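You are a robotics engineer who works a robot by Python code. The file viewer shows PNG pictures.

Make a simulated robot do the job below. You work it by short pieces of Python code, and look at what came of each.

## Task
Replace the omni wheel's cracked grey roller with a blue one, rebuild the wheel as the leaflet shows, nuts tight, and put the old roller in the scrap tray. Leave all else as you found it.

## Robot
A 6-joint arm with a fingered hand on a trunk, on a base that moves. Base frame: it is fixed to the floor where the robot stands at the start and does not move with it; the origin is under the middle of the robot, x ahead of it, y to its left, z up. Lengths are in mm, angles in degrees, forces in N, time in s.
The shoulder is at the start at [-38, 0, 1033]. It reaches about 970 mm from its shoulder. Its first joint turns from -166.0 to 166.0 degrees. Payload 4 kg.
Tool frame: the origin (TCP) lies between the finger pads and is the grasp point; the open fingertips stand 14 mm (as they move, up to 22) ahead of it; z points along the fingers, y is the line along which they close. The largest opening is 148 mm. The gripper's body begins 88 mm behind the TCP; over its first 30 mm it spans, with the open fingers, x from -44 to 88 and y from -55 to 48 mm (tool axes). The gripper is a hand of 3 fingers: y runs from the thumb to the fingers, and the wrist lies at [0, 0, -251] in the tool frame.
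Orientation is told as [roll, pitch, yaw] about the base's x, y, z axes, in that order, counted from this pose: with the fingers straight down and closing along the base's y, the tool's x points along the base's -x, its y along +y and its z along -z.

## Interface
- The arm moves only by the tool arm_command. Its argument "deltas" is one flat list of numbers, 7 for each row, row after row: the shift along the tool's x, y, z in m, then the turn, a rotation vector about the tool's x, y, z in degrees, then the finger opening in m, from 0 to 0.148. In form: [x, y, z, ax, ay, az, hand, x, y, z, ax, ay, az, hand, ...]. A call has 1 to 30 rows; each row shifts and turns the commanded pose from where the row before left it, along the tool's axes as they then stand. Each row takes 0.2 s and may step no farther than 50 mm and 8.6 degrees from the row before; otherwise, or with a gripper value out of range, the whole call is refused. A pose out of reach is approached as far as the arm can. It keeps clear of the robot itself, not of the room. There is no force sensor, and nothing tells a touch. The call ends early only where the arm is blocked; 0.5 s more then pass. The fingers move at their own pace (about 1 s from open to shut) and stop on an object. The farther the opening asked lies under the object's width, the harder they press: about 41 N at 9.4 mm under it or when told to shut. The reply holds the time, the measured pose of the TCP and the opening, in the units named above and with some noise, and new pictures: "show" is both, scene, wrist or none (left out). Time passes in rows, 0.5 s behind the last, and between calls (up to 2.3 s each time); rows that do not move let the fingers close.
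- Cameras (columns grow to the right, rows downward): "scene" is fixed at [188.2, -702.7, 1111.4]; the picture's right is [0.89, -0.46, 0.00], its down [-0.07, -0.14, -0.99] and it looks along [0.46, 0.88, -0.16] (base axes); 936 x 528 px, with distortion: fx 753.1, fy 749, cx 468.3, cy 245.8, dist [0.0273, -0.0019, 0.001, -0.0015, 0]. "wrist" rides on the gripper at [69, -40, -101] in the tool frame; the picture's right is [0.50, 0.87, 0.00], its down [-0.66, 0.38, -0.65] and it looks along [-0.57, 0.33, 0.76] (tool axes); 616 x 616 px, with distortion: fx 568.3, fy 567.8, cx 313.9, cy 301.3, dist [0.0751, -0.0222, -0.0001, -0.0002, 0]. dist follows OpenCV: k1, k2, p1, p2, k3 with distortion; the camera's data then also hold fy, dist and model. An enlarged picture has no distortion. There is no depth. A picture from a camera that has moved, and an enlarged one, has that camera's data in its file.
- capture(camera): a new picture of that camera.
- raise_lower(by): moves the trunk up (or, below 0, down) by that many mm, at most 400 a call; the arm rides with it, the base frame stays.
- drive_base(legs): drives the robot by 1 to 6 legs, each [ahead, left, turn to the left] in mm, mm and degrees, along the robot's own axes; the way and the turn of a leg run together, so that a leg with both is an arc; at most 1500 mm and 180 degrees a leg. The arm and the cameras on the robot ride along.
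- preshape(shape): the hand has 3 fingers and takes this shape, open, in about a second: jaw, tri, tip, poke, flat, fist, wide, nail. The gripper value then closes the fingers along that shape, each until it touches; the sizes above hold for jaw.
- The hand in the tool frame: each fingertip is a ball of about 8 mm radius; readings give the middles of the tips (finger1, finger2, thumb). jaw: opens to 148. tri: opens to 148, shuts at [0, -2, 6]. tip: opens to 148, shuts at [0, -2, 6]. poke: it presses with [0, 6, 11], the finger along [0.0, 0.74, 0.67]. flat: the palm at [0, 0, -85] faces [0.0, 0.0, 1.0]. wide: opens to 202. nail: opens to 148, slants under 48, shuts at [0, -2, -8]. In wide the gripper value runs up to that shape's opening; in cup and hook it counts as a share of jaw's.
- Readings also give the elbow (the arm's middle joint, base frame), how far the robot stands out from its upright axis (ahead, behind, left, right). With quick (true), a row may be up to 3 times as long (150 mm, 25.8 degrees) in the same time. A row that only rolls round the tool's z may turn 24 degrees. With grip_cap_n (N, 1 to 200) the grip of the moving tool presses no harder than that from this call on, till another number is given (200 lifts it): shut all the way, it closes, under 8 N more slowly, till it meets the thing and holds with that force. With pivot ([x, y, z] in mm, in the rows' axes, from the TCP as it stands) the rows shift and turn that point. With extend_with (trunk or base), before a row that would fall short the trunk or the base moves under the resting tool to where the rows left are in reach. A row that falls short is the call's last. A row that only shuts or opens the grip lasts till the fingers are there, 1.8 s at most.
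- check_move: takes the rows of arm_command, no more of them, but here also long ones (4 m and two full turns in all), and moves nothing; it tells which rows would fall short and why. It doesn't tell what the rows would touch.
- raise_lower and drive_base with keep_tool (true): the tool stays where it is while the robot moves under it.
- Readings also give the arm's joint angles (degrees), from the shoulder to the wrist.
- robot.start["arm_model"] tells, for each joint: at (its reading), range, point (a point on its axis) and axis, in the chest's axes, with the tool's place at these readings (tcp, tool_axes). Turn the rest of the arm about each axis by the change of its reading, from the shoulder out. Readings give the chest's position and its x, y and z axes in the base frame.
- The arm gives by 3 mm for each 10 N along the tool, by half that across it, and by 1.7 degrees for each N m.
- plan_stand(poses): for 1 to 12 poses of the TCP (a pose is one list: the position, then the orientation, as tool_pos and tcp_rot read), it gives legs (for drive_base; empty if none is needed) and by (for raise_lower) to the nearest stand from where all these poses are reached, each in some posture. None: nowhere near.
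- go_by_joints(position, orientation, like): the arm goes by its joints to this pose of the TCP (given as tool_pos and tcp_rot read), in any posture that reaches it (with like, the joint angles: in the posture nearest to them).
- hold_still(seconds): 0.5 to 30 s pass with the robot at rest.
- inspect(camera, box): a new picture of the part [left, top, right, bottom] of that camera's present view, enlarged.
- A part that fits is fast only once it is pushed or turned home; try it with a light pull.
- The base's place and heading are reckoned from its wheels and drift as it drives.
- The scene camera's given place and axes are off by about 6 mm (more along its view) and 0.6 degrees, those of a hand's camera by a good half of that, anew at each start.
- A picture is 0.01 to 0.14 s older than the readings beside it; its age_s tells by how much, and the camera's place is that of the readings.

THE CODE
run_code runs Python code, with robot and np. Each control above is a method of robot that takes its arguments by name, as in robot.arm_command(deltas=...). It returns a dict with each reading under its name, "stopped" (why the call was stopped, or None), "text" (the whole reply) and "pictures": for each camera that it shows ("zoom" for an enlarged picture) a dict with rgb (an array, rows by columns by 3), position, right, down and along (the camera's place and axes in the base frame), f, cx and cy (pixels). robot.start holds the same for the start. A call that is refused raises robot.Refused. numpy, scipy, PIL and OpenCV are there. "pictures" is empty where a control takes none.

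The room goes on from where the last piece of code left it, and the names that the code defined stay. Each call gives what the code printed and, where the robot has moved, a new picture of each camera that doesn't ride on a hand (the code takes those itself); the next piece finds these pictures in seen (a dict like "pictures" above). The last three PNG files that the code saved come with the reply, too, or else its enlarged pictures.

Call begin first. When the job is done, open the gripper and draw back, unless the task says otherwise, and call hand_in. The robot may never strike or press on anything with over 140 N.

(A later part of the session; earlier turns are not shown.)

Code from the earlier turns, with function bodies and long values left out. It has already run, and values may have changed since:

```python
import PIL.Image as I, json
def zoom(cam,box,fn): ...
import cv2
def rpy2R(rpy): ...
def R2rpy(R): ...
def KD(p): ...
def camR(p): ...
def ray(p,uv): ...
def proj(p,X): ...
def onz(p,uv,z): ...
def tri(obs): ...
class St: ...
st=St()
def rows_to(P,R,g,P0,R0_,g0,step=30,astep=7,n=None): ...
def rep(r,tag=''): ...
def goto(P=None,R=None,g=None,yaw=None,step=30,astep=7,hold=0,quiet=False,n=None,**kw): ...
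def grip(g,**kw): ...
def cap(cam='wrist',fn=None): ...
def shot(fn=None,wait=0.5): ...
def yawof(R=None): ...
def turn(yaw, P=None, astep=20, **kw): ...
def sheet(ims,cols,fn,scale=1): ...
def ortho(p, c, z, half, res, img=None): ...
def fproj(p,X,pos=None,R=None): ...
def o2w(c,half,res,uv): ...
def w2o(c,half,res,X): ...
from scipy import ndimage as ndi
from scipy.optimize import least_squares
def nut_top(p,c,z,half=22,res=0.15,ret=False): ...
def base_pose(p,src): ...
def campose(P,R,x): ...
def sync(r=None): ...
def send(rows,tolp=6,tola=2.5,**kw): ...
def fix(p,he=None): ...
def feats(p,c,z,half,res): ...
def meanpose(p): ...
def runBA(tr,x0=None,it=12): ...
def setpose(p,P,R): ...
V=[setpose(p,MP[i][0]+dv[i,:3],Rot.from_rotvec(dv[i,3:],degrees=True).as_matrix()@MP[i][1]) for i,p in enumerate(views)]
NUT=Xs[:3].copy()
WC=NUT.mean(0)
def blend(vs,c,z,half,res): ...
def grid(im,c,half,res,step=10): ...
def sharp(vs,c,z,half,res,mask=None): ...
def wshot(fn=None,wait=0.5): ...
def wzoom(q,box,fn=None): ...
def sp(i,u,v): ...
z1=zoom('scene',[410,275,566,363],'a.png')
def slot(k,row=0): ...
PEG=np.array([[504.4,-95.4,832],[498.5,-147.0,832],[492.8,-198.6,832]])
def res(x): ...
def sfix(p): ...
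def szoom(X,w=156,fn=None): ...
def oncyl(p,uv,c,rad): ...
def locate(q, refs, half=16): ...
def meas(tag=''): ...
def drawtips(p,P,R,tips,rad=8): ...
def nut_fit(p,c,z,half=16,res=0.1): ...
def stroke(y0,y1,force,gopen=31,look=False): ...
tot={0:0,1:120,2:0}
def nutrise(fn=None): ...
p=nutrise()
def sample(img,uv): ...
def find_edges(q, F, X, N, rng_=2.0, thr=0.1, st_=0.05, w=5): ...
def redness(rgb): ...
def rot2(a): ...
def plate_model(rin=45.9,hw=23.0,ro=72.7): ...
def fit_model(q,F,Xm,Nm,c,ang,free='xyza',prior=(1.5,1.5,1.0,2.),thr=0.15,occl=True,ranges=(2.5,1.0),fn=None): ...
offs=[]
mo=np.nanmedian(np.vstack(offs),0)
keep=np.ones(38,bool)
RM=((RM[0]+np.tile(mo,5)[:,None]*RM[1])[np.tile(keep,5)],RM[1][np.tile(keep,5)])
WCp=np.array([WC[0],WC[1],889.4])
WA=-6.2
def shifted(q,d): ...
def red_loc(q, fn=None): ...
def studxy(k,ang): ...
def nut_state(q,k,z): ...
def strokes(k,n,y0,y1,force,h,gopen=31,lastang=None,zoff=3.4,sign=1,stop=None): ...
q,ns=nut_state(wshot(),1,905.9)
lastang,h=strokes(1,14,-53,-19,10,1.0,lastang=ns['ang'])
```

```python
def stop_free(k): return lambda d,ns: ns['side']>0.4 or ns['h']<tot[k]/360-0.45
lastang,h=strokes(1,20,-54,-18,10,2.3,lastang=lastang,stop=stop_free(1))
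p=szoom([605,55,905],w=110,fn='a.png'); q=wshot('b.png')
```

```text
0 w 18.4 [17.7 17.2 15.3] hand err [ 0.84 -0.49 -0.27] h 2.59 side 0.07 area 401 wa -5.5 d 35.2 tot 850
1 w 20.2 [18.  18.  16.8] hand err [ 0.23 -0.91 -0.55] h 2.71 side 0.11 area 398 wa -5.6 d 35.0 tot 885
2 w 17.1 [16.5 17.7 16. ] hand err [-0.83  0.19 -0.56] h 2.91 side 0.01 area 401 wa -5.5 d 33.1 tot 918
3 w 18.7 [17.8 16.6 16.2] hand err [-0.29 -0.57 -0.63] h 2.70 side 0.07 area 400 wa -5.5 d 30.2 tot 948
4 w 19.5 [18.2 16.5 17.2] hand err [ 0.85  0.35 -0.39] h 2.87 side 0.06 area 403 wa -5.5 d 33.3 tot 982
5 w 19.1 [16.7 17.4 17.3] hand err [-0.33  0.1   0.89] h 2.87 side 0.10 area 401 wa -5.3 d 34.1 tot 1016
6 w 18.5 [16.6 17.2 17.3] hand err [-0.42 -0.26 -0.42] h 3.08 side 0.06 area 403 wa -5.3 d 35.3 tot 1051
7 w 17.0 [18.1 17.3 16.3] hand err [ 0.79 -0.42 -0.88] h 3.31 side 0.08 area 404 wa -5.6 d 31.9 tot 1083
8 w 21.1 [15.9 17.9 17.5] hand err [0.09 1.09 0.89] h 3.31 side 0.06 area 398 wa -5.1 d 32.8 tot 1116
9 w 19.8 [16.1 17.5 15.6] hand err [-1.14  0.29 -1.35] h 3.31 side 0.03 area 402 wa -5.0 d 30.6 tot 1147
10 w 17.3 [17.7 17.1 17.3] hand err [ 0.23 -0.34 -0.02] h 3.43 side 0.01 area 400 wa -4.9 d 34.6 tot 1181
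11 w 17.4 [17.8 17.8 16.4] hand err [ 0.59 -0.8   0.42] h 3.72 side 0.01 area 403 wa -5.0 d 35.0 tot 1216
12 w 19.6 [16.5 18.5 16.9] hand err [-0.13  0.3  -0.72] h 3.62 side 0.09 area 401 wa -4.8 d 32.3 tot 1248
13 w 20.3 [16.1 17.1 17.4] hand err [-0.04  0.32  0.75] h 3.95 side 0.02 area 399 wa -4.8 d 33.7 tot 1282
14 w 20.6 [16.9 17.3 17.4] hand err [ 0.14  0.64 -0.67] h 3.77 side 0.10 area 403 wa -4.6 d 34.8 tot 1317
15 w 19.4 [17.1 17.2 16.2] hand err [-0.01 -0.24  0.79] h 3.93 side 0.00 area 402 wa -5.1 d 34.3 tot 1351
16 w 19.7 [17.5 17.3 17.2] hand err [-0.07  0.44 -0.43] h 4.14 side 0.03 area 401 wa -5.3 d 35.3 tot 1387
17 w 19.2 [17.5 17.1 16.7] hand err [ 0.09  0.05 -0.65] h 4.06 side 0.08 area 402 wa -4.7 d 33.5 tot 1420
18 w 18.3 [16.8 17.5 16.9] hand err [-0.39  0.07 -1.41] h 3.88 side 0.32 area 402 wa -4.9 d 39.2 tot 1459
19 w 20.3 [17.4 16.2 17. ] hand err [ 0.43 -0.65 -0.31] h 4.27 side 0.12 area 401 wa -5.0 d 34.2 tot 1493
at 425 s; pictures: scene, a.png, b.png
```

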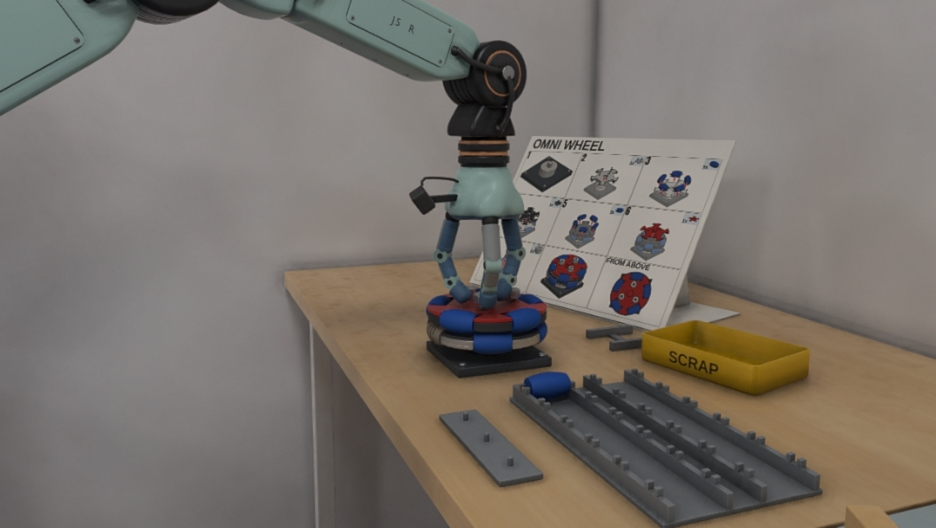

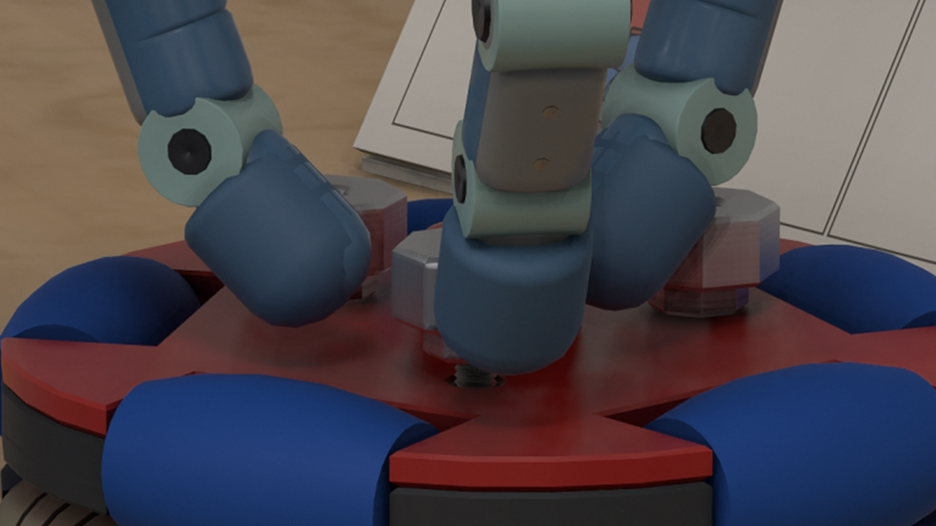

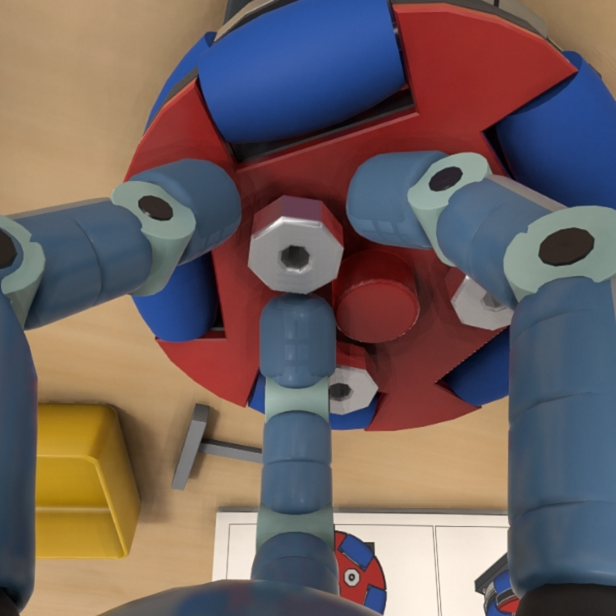

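```python
lastang,h=strokes(1,3,-54,-18,8,4.1,lastang=lastang)
turn(-36.2)
grip(0,grip_cap_n=8)
qa=wshot(); print(red_loc(qa)[2],qa['P'])
pa=szoom([605,55,905],w=110)
goto(st.P+[0,0,2.0],n=3)
qb=wshot('b.png'); print(red_loc(qb)[2],qb['P'],qb['tips'])
pb=szoom([605,55,905],w=110); sheet([pa['rgb'],pb['rgb']],1,'a.png')
```

```text
0 w 19.4 [15.9 16.7 15.8] hand err [-0.34 -0.27 -0.66] h 3.72 side 0.32 area 403 wa -4.9 d 38.1 tot 1531
1 w 18.9 [16.8 18.3 17.3] hand err [-0.21  0.31  1.21] h 3.57 side 0.17 area 402 wa -4.8 d 36.1 tot 1568
2 w 19.4 [17.2 17.4 16.9] hand err [ 0.04  0.36 -0.19] h 3.80 side 0.10 area 403 wa -5.1 d 36.0 tot 1604
grip 18.0 tips [[15.1, 8.3, 5.9], [-14.6, 8.2, 6.2], [-0.1, -16.4, 6.0]] pos [605.1, 55.1, 911.9] [-0.3, -0.3, -35.8]
(array([623.04,  81.34, 889.5 ]), np.float64(-4.962320735530188), 31, 0.0544192897008639) [605.15  55.16 911.78]
 t=444.1 pos [604.5, 56.3, 915.0] rot [-0.3, -0.3, -35.8] g 17.9 err [-0.8   1.71  0.01] j [-5.3, 38.4, 0.0, 61.3, -1.4, 69.7, -48.4] 
(array([623.57,  81.86, 889.73]), np.float64(-5.050822192735295), 31, 0.05609723879184625) [605.31  56.46 914.89] [[ 12.9   7.1   4.7]
 [-13.6   7.7   5.1]
 [  0.8 -16.2   5.2]]
at 445 s; pictures: scene, b.png, a.png
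```

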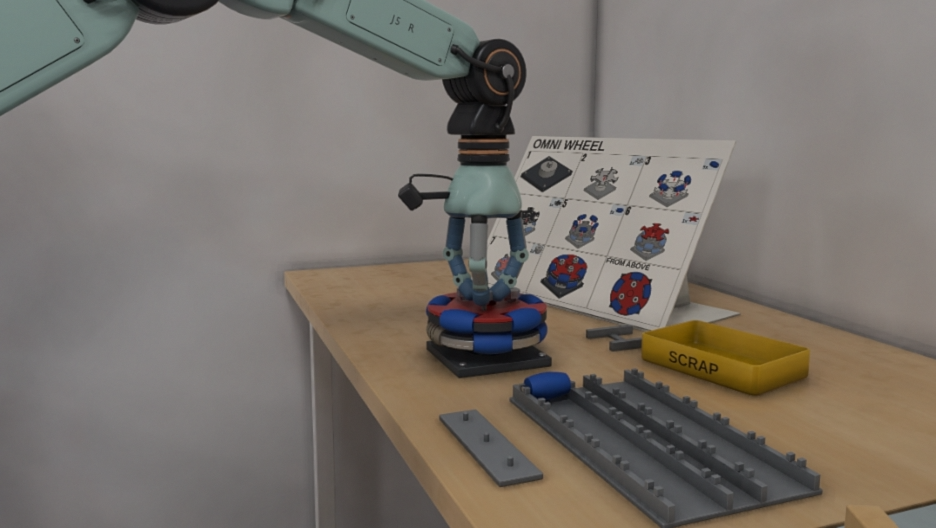

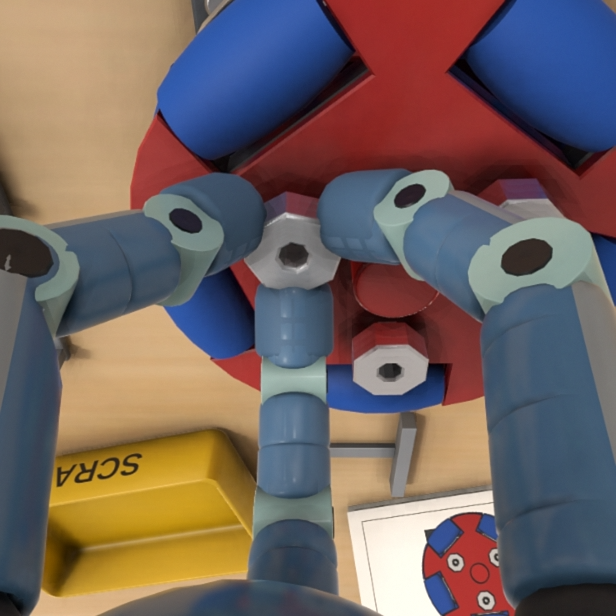

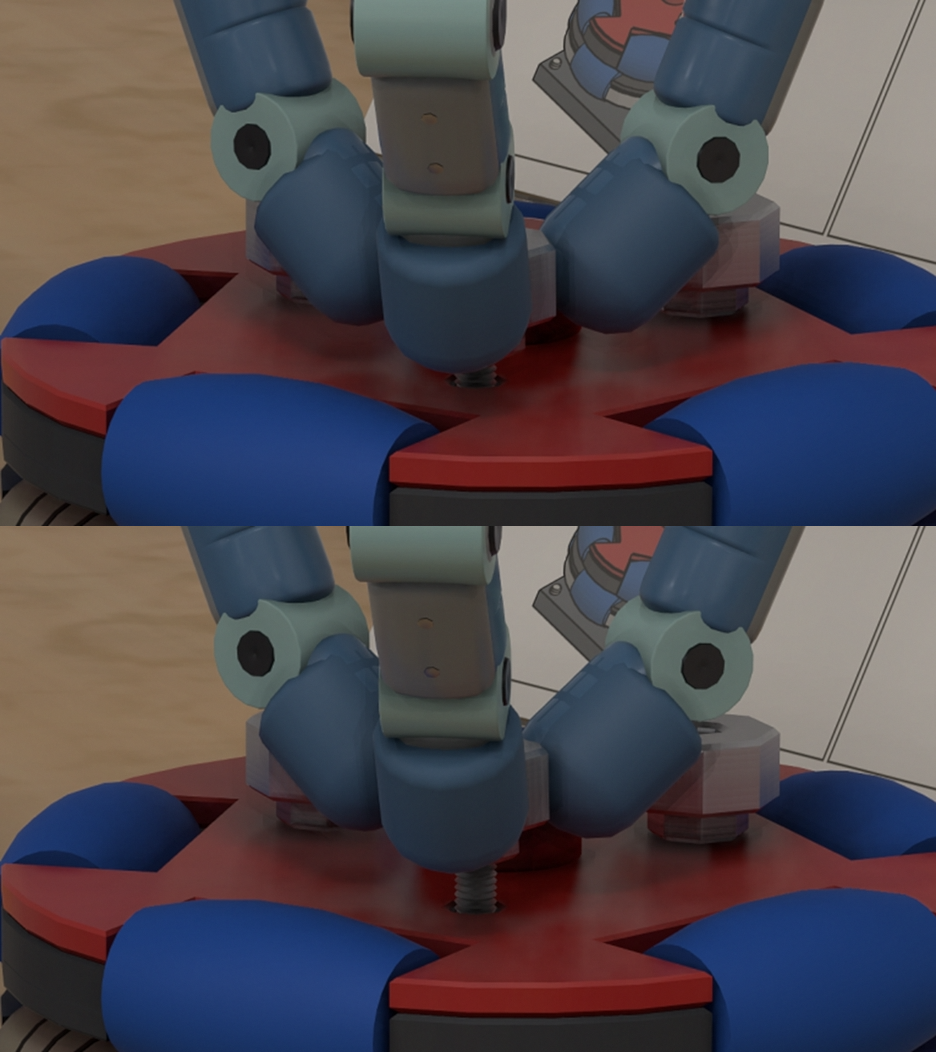

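```python
goto(st.P+[0,0,10],step=2.5,quiet=True)
goto(st.P+[0,0,25],step=10,quiet=True)
turn(-89,astep=12)
q=wshot(); zq=wzoom(q,[230,190,370,330],'b.png'); print(q['P'],q['tips'])
ps=szoom(q['P']+[0,0,-28],w=156,fn='a.png')
```

```text
[604.56  54.13 950.03] [[ 12.9   7.1   4.7]
 [-13.4   6.5   4.9]
 [  0.8 -16.2   5.2]]
at 448 s; pictures: scene, b.png, a.png
```

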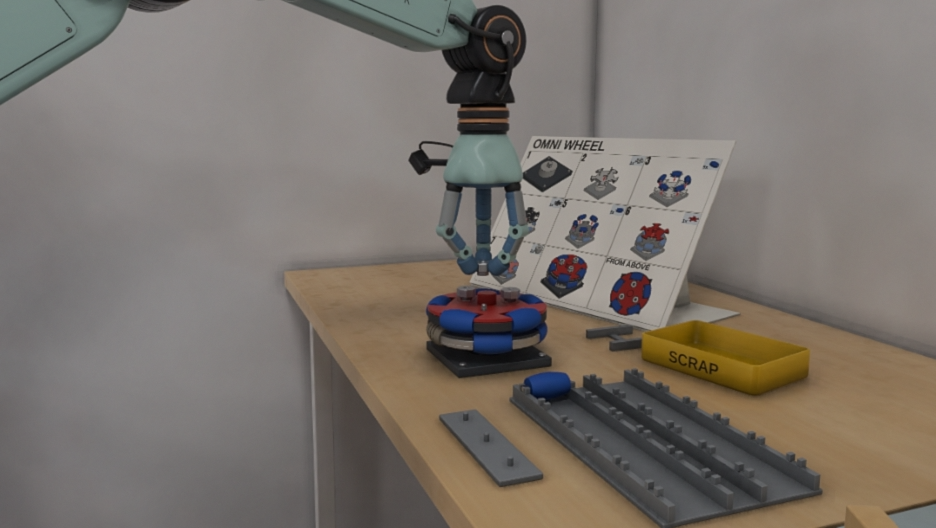

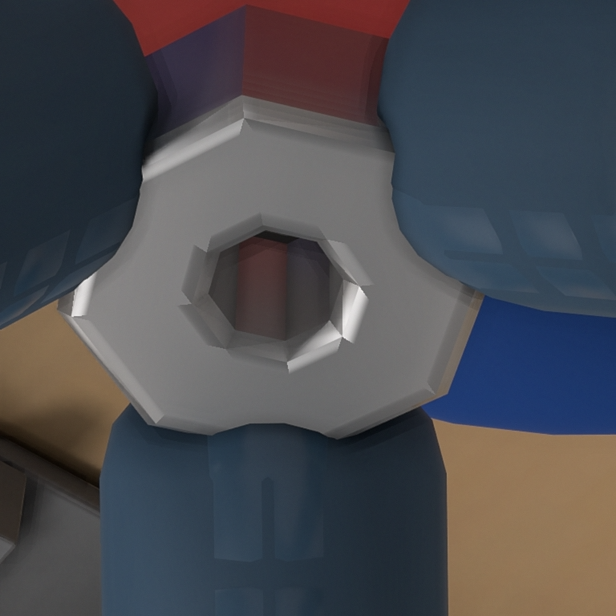

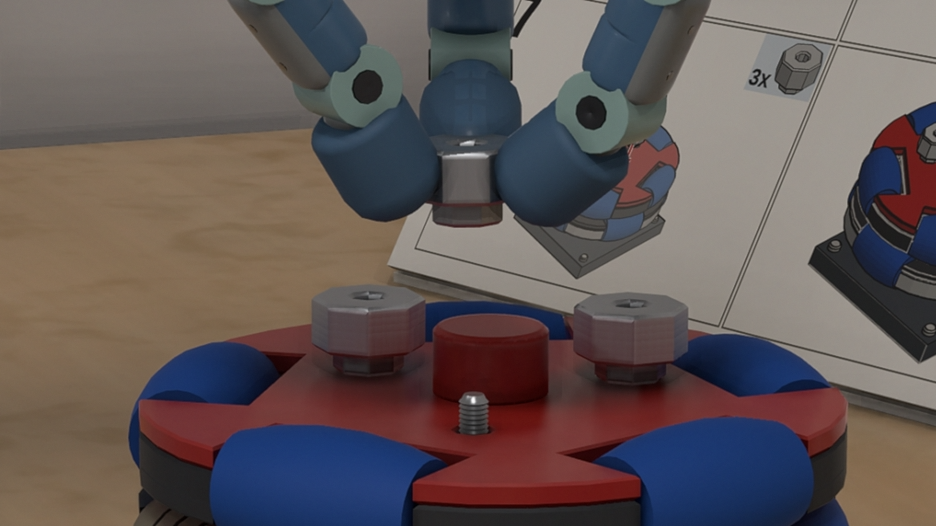

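```python
ql,a,f=red_loc(q); print(f)
d=ql['P']-q['P']; zq2=dict(zq); zq2['position']=zq['position']+d
X,e=tri([(zq2,(275,291)),(ps,(467,143))]); print(X,e,'in tool',ql['R'].T@(X-ql['P']))
print('stud top',oncyl(ps,(474,394),studxy(1,a),2)[0],studxy(1,a))
def hole_in_tool(q,zt=2.5):
    # centre of the held nut's hole, taken on the plane zt of the tool frame
    z=q['P'][2]-zt; o=ortho(q,q['P'],z,8,0.05).astype(np.float32).mean(2)
    best=None; ang=np.linspace(0,2*np.pi,48,endpoint=False); c=np.array([159.5,159.5])
    def score(c):
        f=lambda r: ndi.map_coordinates(o,[c[1]+r/0.05*np.sin(ang),c[0]+r/0.05*np.cos(ang)],order=1)
        return np.mean(np.minimum(f(4.0),f(5.0)*1.1)-f(2.6))
    cs=[c+np.array([i,j])*4 for i in range(-14,15) for j in range(-14,15)]; c=cs[int(np.argmax([score(x) for x in cs]))]
    cs=[c+np.array([i,j]) for i in range(-4,5) for j in range(-4,5)]; sc=np.array([score(x) for x in cs]); w=np.exp((sc-sc.max())/1.0); c=(np.array(cs)*w[:,None]).sum(0)/w.sum()
    w=o2w(q['P'],8,0.05,c); return q['R'].T@(np.r_[w,z]-q['P'])
print(hole_in_tool(q))
goto([504.4,-95.4,950],step=25,quiet=True); goto([504.4,-95.4,858],step=20)
q=wshot('b.png'); print(q['P'],hole_in_tool(q)); ps=szoom(PEG[0]+[0,0,8],w=156,fn='a.png')
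```

```text
(array([623.54,  80.81, 889.67]), np.float64(-5.500426488895471), 37, 0.13238482646114352)
[603.73  54.93 947.22] [0.97, 0.97] in tool [ 1.02 -1.38  2.52]
stud top [604.71  52.74 896.56] [605.51  54.57 889.4 ]
[ 0.98 -0.72  2.49]
 t=451.9 pos [505.9, -95.8, 859.0] rot [0.0, -0.3, -88.6] g 18.8 err [ 1.5 -0.4  1. ] j [10.4, 27.9, 0.0, 91.6, 2.1, 50.0, -13.0] 
[506.39 -95.75 858.92] [ 0.62 -0.36  2.5 ]
at 452 s; pictures: scene, b.png, a.png
```

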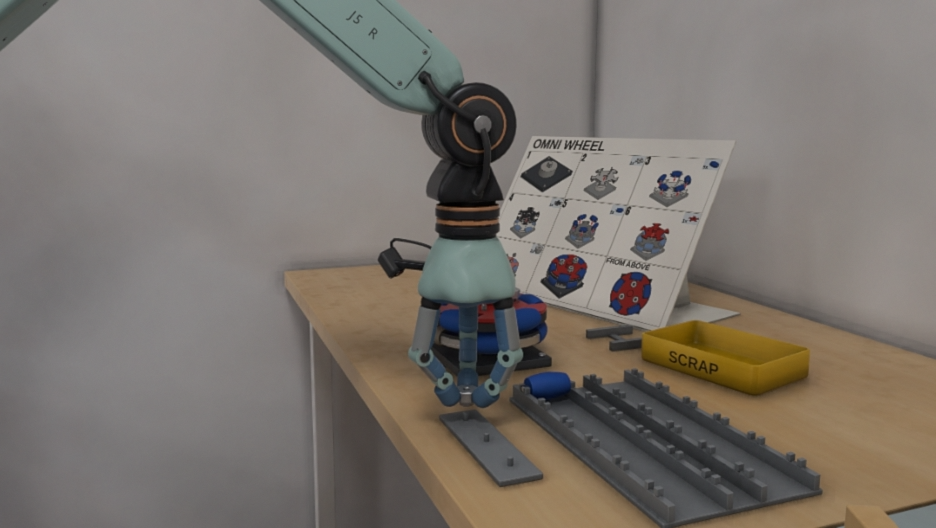

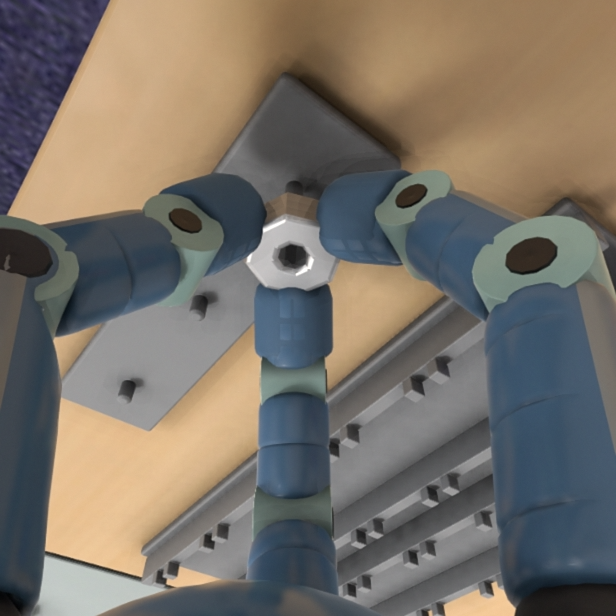

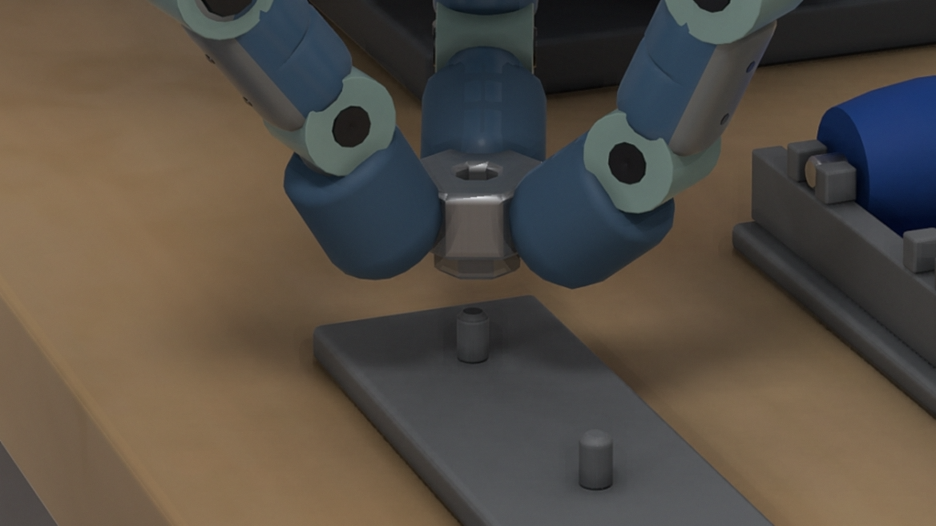

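```python
goto(st.P+[-0.5,0.3,-6.5],n=3)
pa=szoom(PEG[0]+[0,0,8],w=156)
goto(st.P+[0,0,-7.5],n=5)
q=wshot('b.png'); print(q['P'],hole_in_tool(q),q['tips']); pb=szoom(PEG[0]+[0,0,8],w=156); sheet([pa['rgb'],pb['rgb']],1,'a.png')
```

```text
t=453.2 pos [504.6, -96.1, 851.9] rot [-0.2, -0.2, -88.6] g 18.8 err [ 0.7 -1.   0.4] j [10.3, 28.5, 0.0, 92.0, 2.1, 49.2, -12.9] 
 t=454.5 pos [504.2, -96.7, 843.7] rot [-0.1, -0.2, -88.6] g 18.8 err [ 0.3 -1.6 -0.3] j [10.4, 29.2, 0.0, 92.1, 2.1, 48.3, -13.0] 
[504.98 -96.95 843.56] [ 0.83 -0.23  2.5 ] [[ 12.8   8.    4.2]
 [-12.9   7.1   5.3]
 [  0.8 -16.2   5.2]]
at 455 s; pictures: scene, b.png, a.png
```

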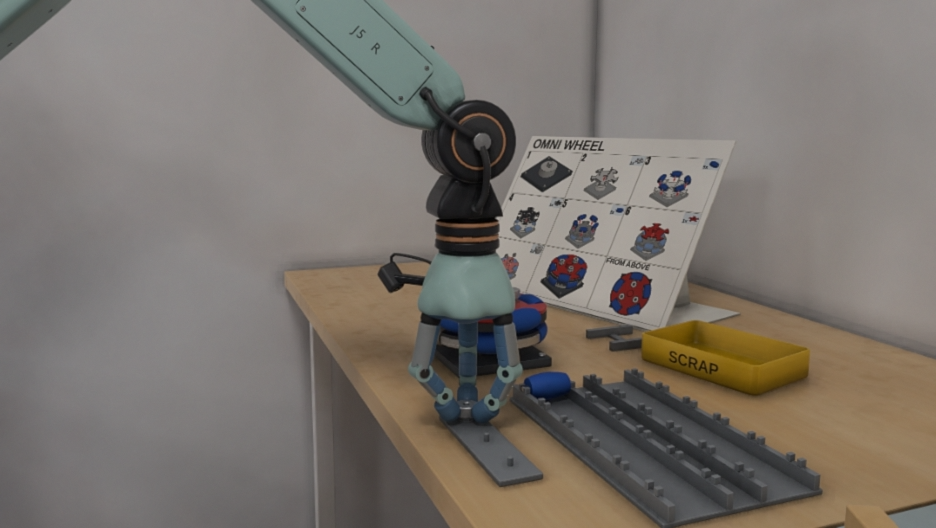

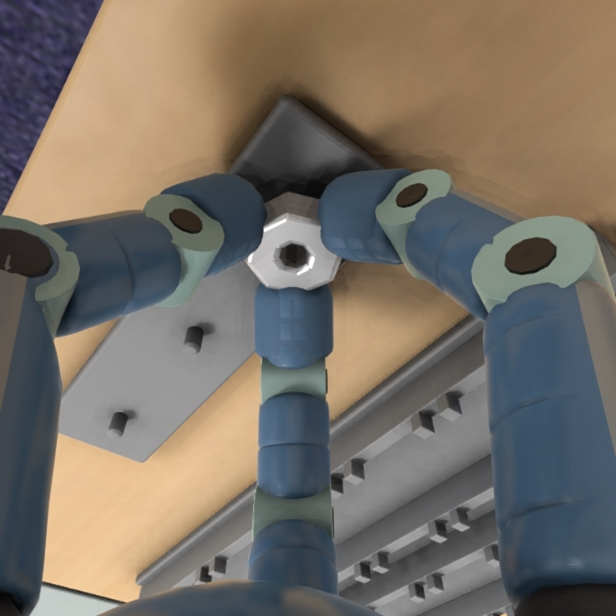

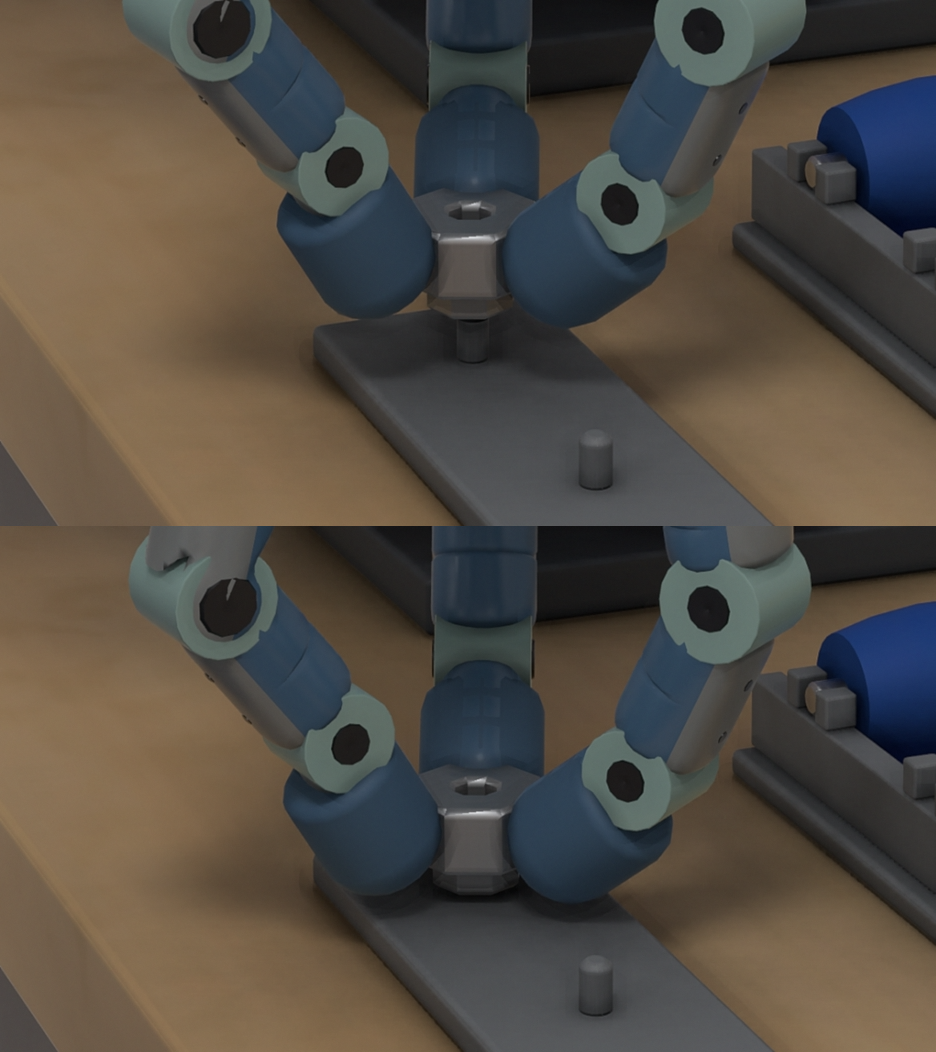

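```python
grip(32)
goto(st.P+[0,0,25],step=10,quiet=True)
szoom(PEG[0]+[0,0,8],w=156,fn='a.png')
goto([504,-95,945],quiet=True); turn(-36.2); goto([611,109.5,945],quiet=True)
def approach(k,h,zoff=3.4,yaw=None):
    if yaw is not None: turn(yaw)
    goto(np.r_[NUT[k][:2],904.9+h+20],quiet=True,step=15)
    q,ns=nut_state(wshot(),k,904.9+h); e=q['P']-st.P; print('offset',e,ns); st.P=st.P+e
    goto(np.r_[ns['s'][:2],904.9+h+zoff],quiet=True,step=8)
    q,ns=nut_state(wshot(),k,904.9+h); e=q['P']-np.r_[ns['s'][:2],904.9+h+zoff]; print('err',e,ns)
    if np.linalg.norm(e)>0.6: goto(st.P-0.8*e,quiet=True)
    return ns
ns=approach(2,0)
lastang,h=strokes(2,2,-53,-19,18,0,lastang=ns['ang'])
q=wshot('b.png')
```

```text
grip 33.2 tips [[19.2, 10.7, 5.0], [-20.0, 12.1, 4.3], [-0.6, -23.8, 5.7]] pos [504.2, -96.7, 843.8] [-0.1, -0.2, -88.6]
offset [ 0.53  0.86 -1.28] {'h': np.float64(0.4699721698958683), 'side': np.float64(0.1684179291469935), 'ang': np.float64(16.364111669919236), 'area': np.float64(390.31000000000006), 'wa': np.float64(-5.065750191774193), 's': array([610.61, 109.64, 889.4 ])}
err [-0.38  0.6  -0.33] {'h': np.float64(0.27660382081796797), 'side': np.float64(0.12710179565389548), 'ang': np.float64(16.97321035840134), 'area': np.float64(397.71000000000004), 'wa': np.float64(-4.939507408196575), 's': array([610.54, 109.61, 889.4 ])}
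0 w 9.8 [14.1 12.7 12.2] hand err [ 0.46 -1.84 -0.86] h 0.46 side 0.15 area 399 wa -5.1 d 34.3 tot 34
1 w 18.8 [16.5 17.2 16.2] hand err [-0.66  0.14  0.11] h 0.23 side 0.31 area 399 wa -4.9 d 30.5 tot 65
at 477 s; pictures: scene, a.png, b.png
```

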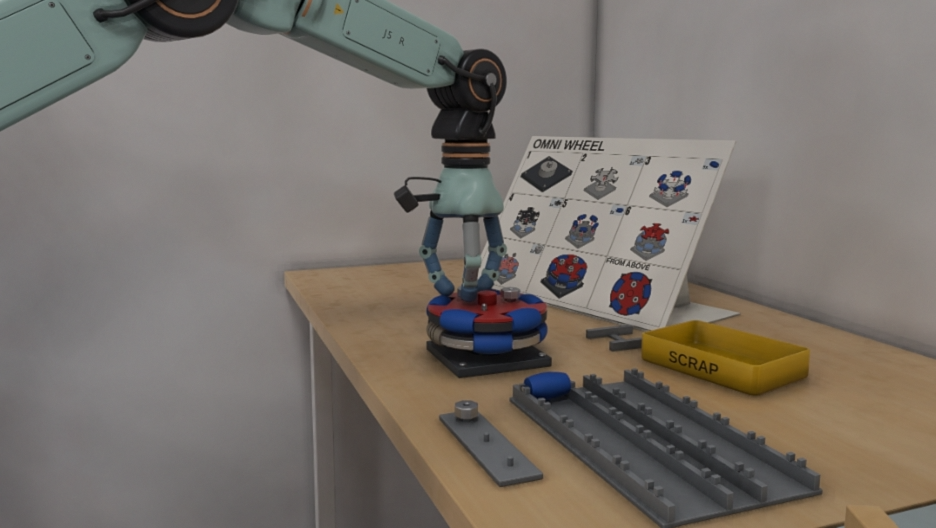

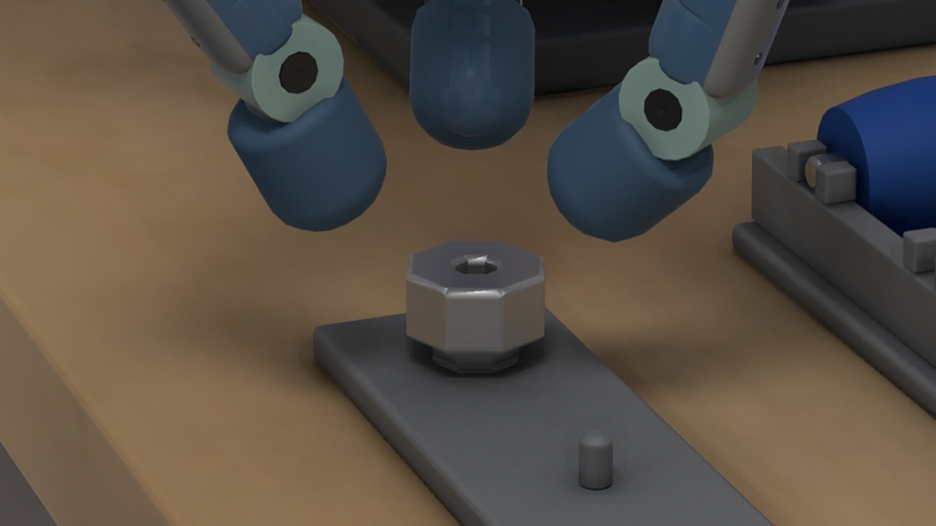

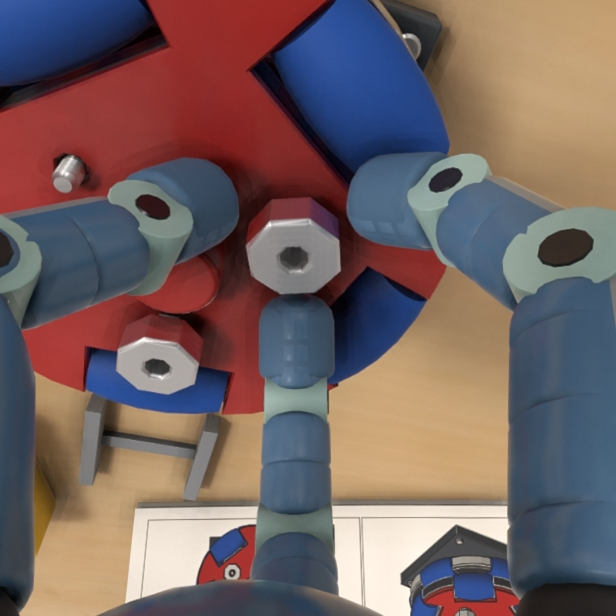

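```python
lastang,h=strokes(2,22,-54,-18,9,0.2,lastang=lastang,zoff=3.3)
```

```text
0 w 19.9 [17.5 17.1 18.3] hand err [ 0.1  -0.42  0.47] h 0.21 side 0.22 area 399 wa -4.9 d 33.6 tot 98
1 w 19.5 [17.4 16.5 17.4] hand err [0.41 0.07 0.36] h 0.32 side 0.17 area 400 wa -4.1 d 33.5 tot 132
2 w 19.1 [17.3 17.1 17. ] hand err [0.11 0.23 0.28] h 0.28 side 0.24 area 397 wa -4.0 d 34.6 tot 167
3 w 17.7 [17.6 18.4 16.1] hand err [-0.51 -1.01 -0.6 ] h 0.46 side 0.32 area 401 wa -4.4 d 31.6 tot 198
4 w 19.8 [16.5 16.9 17.8] hand err [0.41 0.24 0.34] h 0.66 side 0.17 area 399 wa -4.1 d 35.5 tot 234
5 w 19.6 [16.5 16.7 17.4] hand err [ 0.03 -0.36 -0.35] h 0.65 side 0.28 area 403 wa -3.9 d 33.9 tot 268
6 w 17.2 [18.1 18.1 17.2] hand err [0.17 0.34 1.43] h 0.83 side 0.26 area 402 wa -3.7 d 33.7 tot 301
7 w 19.8 [17.9 17.3 16.3] hand err [ 0.02 -0.46 -0.51] h 0.88 side 0.22 area 402 wa -3.7 d 34.5 tot 336
8 w 18.4 [17.1 16.9 16.3] hand err [-0.47  0.37 -1.12] h 1.01 side 0.29 area 403 wa -3.8 d 32.6 tot 368
9 w 20.6 [17.1 17.2 15.5] hand err [-0.43  0.19  0.07] h 1.07 side 0.22 area 400 wa -3.6 d 34.7 tot 403
10 w 20.7 [18.3 16.8 17.1] hand err [ 0.4  -0.26 -0.74] h 1.14 side 0.28 area 403 wa -3.6 d 33.4 tot 436
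11 w 17.4 [18.2 17.3 17.3] hand err [ 0.13 -0.02 -1.14] h 1.28 side 0.25 area 401 wa -3.9 d 33.7 tot 470
12 w 16.9 [16.7 17.2 17.2] hand err [-0.85  0.49 -0.27] h 1.35 side 0.31 area 402 wa -4.1 d 35.0 tot 505
13 w 18.7 [17.6 17.4 17.2] hand err [ 0.77 -0.22  1.42] h 1.64 side 0.19 area 400 wa -4.1 d 35.3 tot 540
14 w 18.1 [17.3 18.4 17.5] hand err [-0.28 -0.29 -0.69] h 1.60 side 0.23 area 402 wa -3.8 d 32.9 tot 573
15 w 19.7 [17.9 16.9 18. ] hand err [-0.15  0.16  0.18] h 1.64 side 0.24 area 397 wa -3.7 d 33.7 tot 607
16 w 17.3 [16.6 16.6 17.2] hand err [-0.62 -0.08  0.73] h 1.78 side 0.22 area 400 wa -4.3 d 36.3 tot 643
17 w 19.2 [17.9 15.6 17. ] hand err [ 0.51  1.02 -0.65] h 1.79 side 0.21 area 402 wa -4.0 d 32.9 tot 676
18 w 19.1 [17.8 17.7 16.6] hand err [ 1.14 -0.27  0.39] h 1.87 side 0.20 area 402 wa -3.6 d 34.5 tot 711
19 w 18.9 [16.5 17.2 17.3] hand err [-0.09  0.7  -0.29] h 1.98 side 0.27 area 398 wa -3.6 d 33.7 tot 744
20 w 19.1 [17.4 17.3 17.4] hand err [-0.35 -0.35 -0.59] h 2.21 side 0.26 area 405 wa -3.1 d 32.7 tot 777
21 w 18.1 [17.4 16.  17. ] hand err [ 0.82 -0.3  -0.14] h 2.12 side 0.19 area 407 wa -3.3 d 33.7 tot 811
at 599 s; pictures: scene
```

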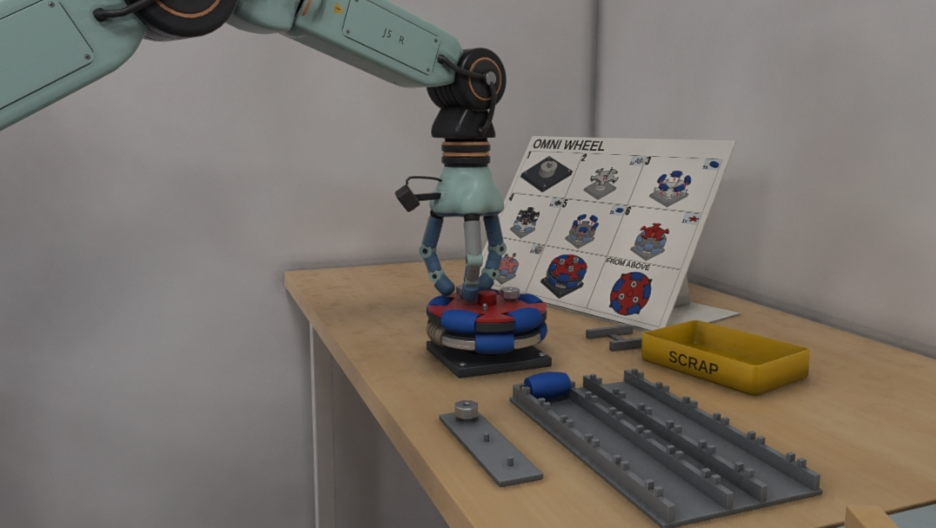

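```python
lastang,h=strokes(2,24,-54,-18,9,h,lastang=lastang,zoff=3.3,stop=lambda d,ns: tot[2]>1520)
q=wshot('b.png'); p=szoom(NUT[2],w=110,fn='a.png')
```

```text
0 w 18.7 [16.6 17.3 16.7] hand err [0.41 0.26 0.41] h 2.26 side 0.21 area 404 wa -3.1 d 33.6 tot 844
1 w 19.9 [17.1 17.5 17. ] hand err [-0.05  0.2   0.07] h 2.33 side 0.33 area 401 wa -3.3 d 34.9 tot 879
2 w 19.5 [15.9 18.7 15.3] hand err [-0.3  -0.54 -0.97] h 2.51 side 0.30 area 400 wa -3.8 d 36.4 tot 916
3 w 16.8 [17.5 17.4 15.9] hand err [-0.24 -0.57 -0.55] h 2.57 side 0.18 area 401 wa -3.8 d 34.5 tot 950
4 w 18.4 [16.3 18.2 17. ] hand err [-0.98  0.58  0.23] h 2.71 side 0.23 area 405 wa -3.0 d 31.9 tot 982
5 w 18.6 [16.5 16.4 16.9] hand err [-0.21  0.11  0.55] h 2.34 side 0.24 area 406 wa -3.0 d 35.4 tot 1018
6 w 16.8 [17.4 17.1 16.2] hand err [-0.18  0.35 -0.25] h 3.02 side 0.19 area 400 wa -3.6 d 36.0 tot 1054
7 w 20.7 [16.8 16.5 18.2] hand err [ 0.49  0.1  -0.41] h 3.08 side 0.25 area 402 wa -3.6 d 34.1 tot 1088
8 w 20.0 [16.2 17.7 17.3] hand err [-0.    0.24 -0.06] h 3.09 side 0.24 area 403 wa -3.5 d 33.2 tot 1121
9 w 19.2 [17.4 18.1 16.3] hand err [ 0.43  0.25 -0.37] h 3.30 side 0.21 area 403 wa -3.3 d 34.2 tot 1155
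10 w 20.0 [17.8 16.9 17.7] hand err [ 0.16  0.07 -0.58] h 3.23 side 0.13 area 402 wa -3.4 d 32.8 tot 1188
11 w 19.8 [17.9 16.  16.1] hand err [ 0.77 -0.59  0.13] h 3.42 side 0.22 area 402 wa -3.2 d 32.3 tot 1220
12 w 18.6 [16.8 17.4 17.1] hand err [ 0.47  0.51 -1.21] h 3.55 side 0.21 area 403 wa -3.1 d 34.7 tot 1255
13 w 17.3 [18.3 17.2 15.9] hand err [0.1  0.27 0.04] h 3.57 side 0.32 area 402 wa -3.1 d 34.5 tot 1289
14 w 18.2 [16.8 17.5 15.8] hand err [-0.69 -0.22  0.04] h 3.66 side 0.31 area 402 wa -3.1 d 33.3 tot 1323
15 w 19.9 [17.7 17.1 16.4] hand err [-0.2   0.   -0.34] h 3.83 side 0.18 area 403 wa -3.1 d 34.9 tot 1358
16 w 19.6 [17.  16.6 16.8] hand err [ 0.69  0.62 -0.78] h 3.94 side 0.28 area 405 wa -3.2 d 33.8 tot 1391
17 w 20.0 [15.7 18.5 16.8] hand err [-0.37  1.09  0.21] h 3.79 side 0.37 area 400 wa -3.2 d 33.6 tot 1425
18 w 17.3 [17.  16.6 16.1] hand err [-0.81 -0.42  0.63] h 3.31 side 0.10 area 399 wa -3.4 d 34.7 tot 1460
19 w 18.6 [17.6 16.7 15.8] hand err [0.1  0.52 0.19] h 3.84 side 0.70 area 401 wa -3.3 d 27.9 tot 1488
20 w 19.6 [17.3 16.8 17.4] hand err [-0.23  0.33 -0.38] h 3.29 side 0.50 area 405 wa -3.4 d 33.7 tot 1521
stop
at 710 s; pictures: scene, b.png, a.png
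```

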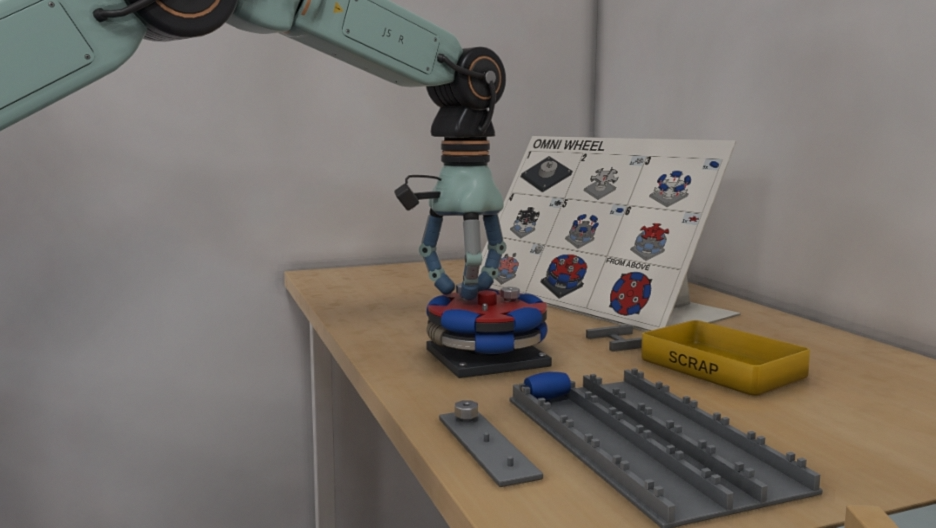

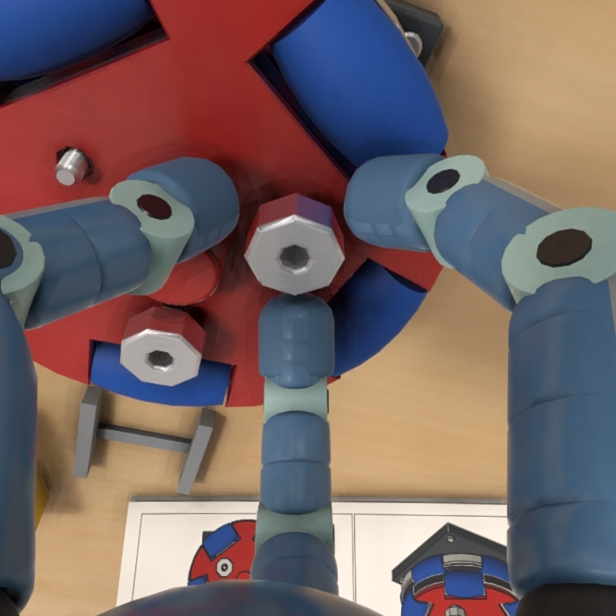

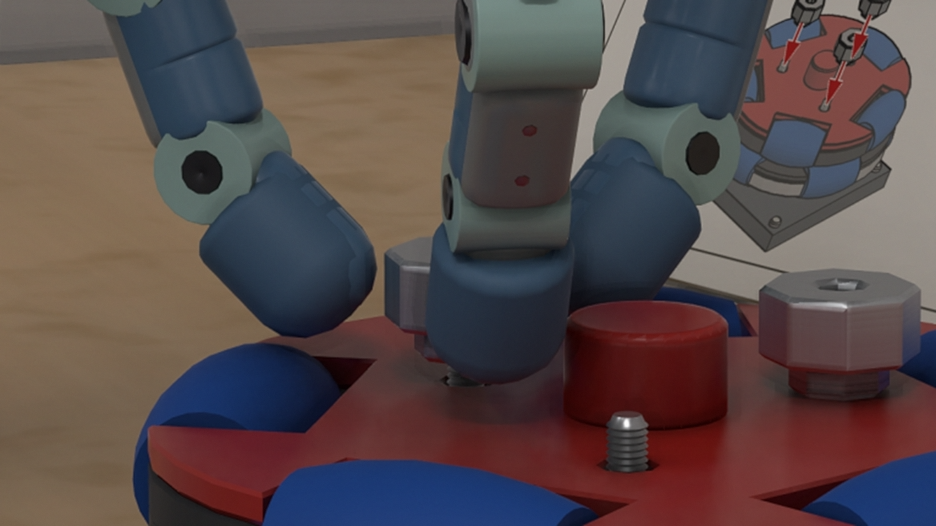

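```python
WA=-3.3
def pull_nut(k):
    turn(-36.2); grip(0,grip_cap_n=8)
    qa=wshot(); fa=red_loc(qa)[2]; goto(st.P+[0,0,2.5],n=3,quiet=True); qb=wshot(); fb=red_loc(qb)[2]
    ha,hb=hole_in_tool(qa),hole_in_tool(qb); print(fa,fb,ha,hb)
    assert abs(fb[0][2]-889.4)<1.2 and np.linalg.norm(hb-ha)<1.2
    goto(st.P+[0,0,10],step=2.5,quiet=True); goto(st.P+[0,0,25],step=10,quiet=True)
def over_peg(j):
    turn(-100,astep=12); goto(np.r_[PEG[j][:2],950],step=25,quiet=True); goto(np.r_[PEG[j][:2],862],step=20,quiet=True)
    q=wshot(); hn=hole_in_tool(q); X=q['P']+q['R']@hn; print('nut',X,hn,X-PEG[j])
    goto(st.P+np.r_[(PEG[j]-X)[:2]+[0.3,-0.5],854-q['P'][2]],n=3,quiet=True)
    q=wshot(); hn=hole_in_tool(q); X=q['P']+q['R']@hn; print('nut',X,hn,X-PEG[j]); wzoom(q,[200,140,400,340],'b.png'); szoom(PEG[j]+[0,0,8],w=156,fn='a.png')
pull_nut(2); over_peg(1)
```

```text
grip 21.0 tips [[14.9, 8.8, 4.6], [-15.2, 9.5, 5.1], [0.5, -17.3, 6.1]] pos [608.3, 109.2, 912.3] [-0.3, -0.1, -35.7]
(array([623.93,  80.36, 889.38]), np.float64(-3.1650701932426832), 39, 0.08316859098998337) (array([624.02,  80.61, 889.23]), np.float64(-3.0837207437631795), 36, 0.07197732091614378) [0.59 0.35 2.5 ] [0.45 0.17 2.5 ]
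nut [ 500.17 -152.22  862.39] [0.34 0.98 2.5 ] [ 1.67 -5.22 30.39]
nut [ 499.38 -144.59  849.68] [0.33 0.99 2.5 ] [ 0.88  2.41 17.68]
at 724 s; pictures: scene, b.png, a.png
```

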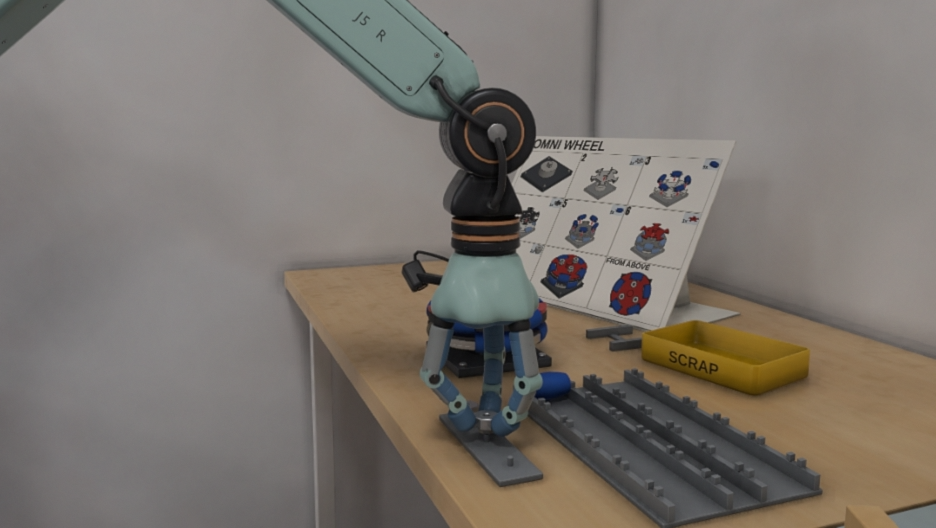

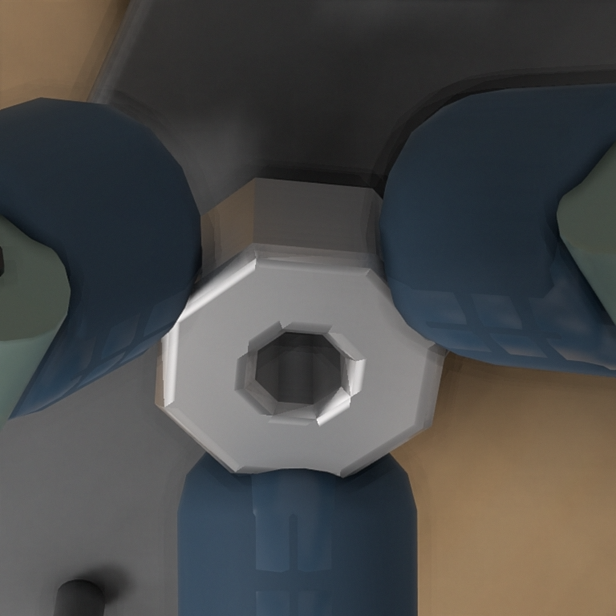

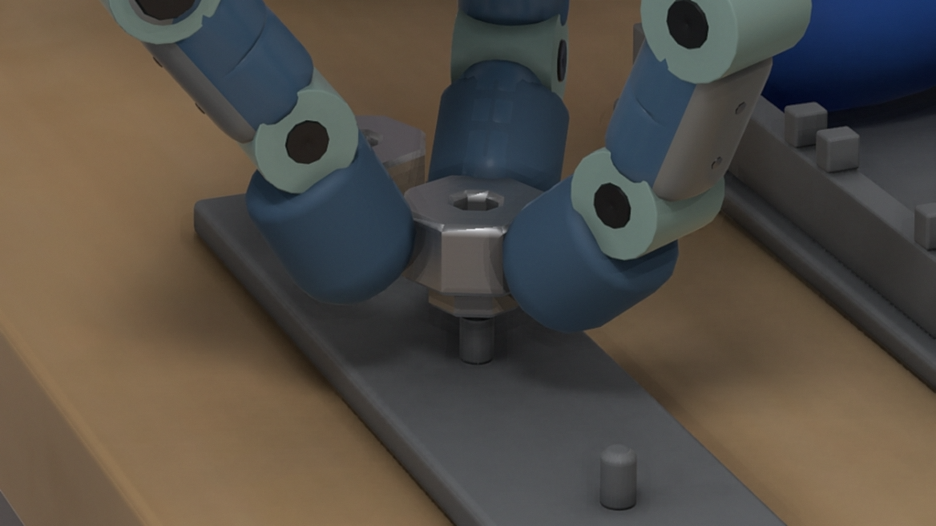

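```python
print(st.last['text'],st.P)
def servo_read(target,off=lambda q:np.zeros(3),tol=0.7,n=5,gain=0.8):
    for i in range(n):
        q=wshot(); X=q['P']+q['R']@off(q); e=np.array(target)-X; print('  servo',X,'e',e)
        if np.linalg.norm(e)<tol: break
        goto(st.P+gain*e,n=2,quiet=True)
    return q
q=servo_read([498.8,-147.5,851],off=hole_in_tool)
im=ortho(q,PEG[2],832,10,0.05); cv2.drawMarker(im,(200,200),(0,255,0)); 
ps=szoom(PEG[1]+[0,0,8],w=156); sheet([ps['rgb'][60:460,280:680],im],2,'a.png')
```

```text
time: 723.8
tool_pos: [497.0, -145.0, 852.1]
tcp_rot: [0.1, -0.2, -99.5]
grip_width: 20.2
shape: jaw
fingertips: [[13.4, 8.9, 5.9], [-15.0, 9.7, 4.8], [0.3, -15.3, 5.0]]
joint angles: [15.6, 29.1, 0.0, 91.1, 3.4, 49.4, -8.1]
elbow: [223.6, -55.2, 1299.0]
trunk travel left (down, up): [-184.0, 133.0]
robot x, y, heading: [0.9, 1.2, -0.0]
stands out: [553.0, 312.0, 336.0, 260.0]
chest position: [-67.6, -0.1, 1039.3]
chest axes: [[0.9828, 0.0, -0.1845], [0.0, 1.0, 0.0], [0.1845, 0.0, 0.9828]] [ 497.13 -142.28  851.11]
  servo [ 499.43 -144.58  849.68] e [-0.63 -2.92  1.32]
  servo [ 498.85 -146.53  850.96] e [-0.05 -0.97  0.04]
  servo [ 498.83 -147.16  851.28] e [-0.03 -0.34 -0.28]
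at 727 s; pictures: scene, a.png
```

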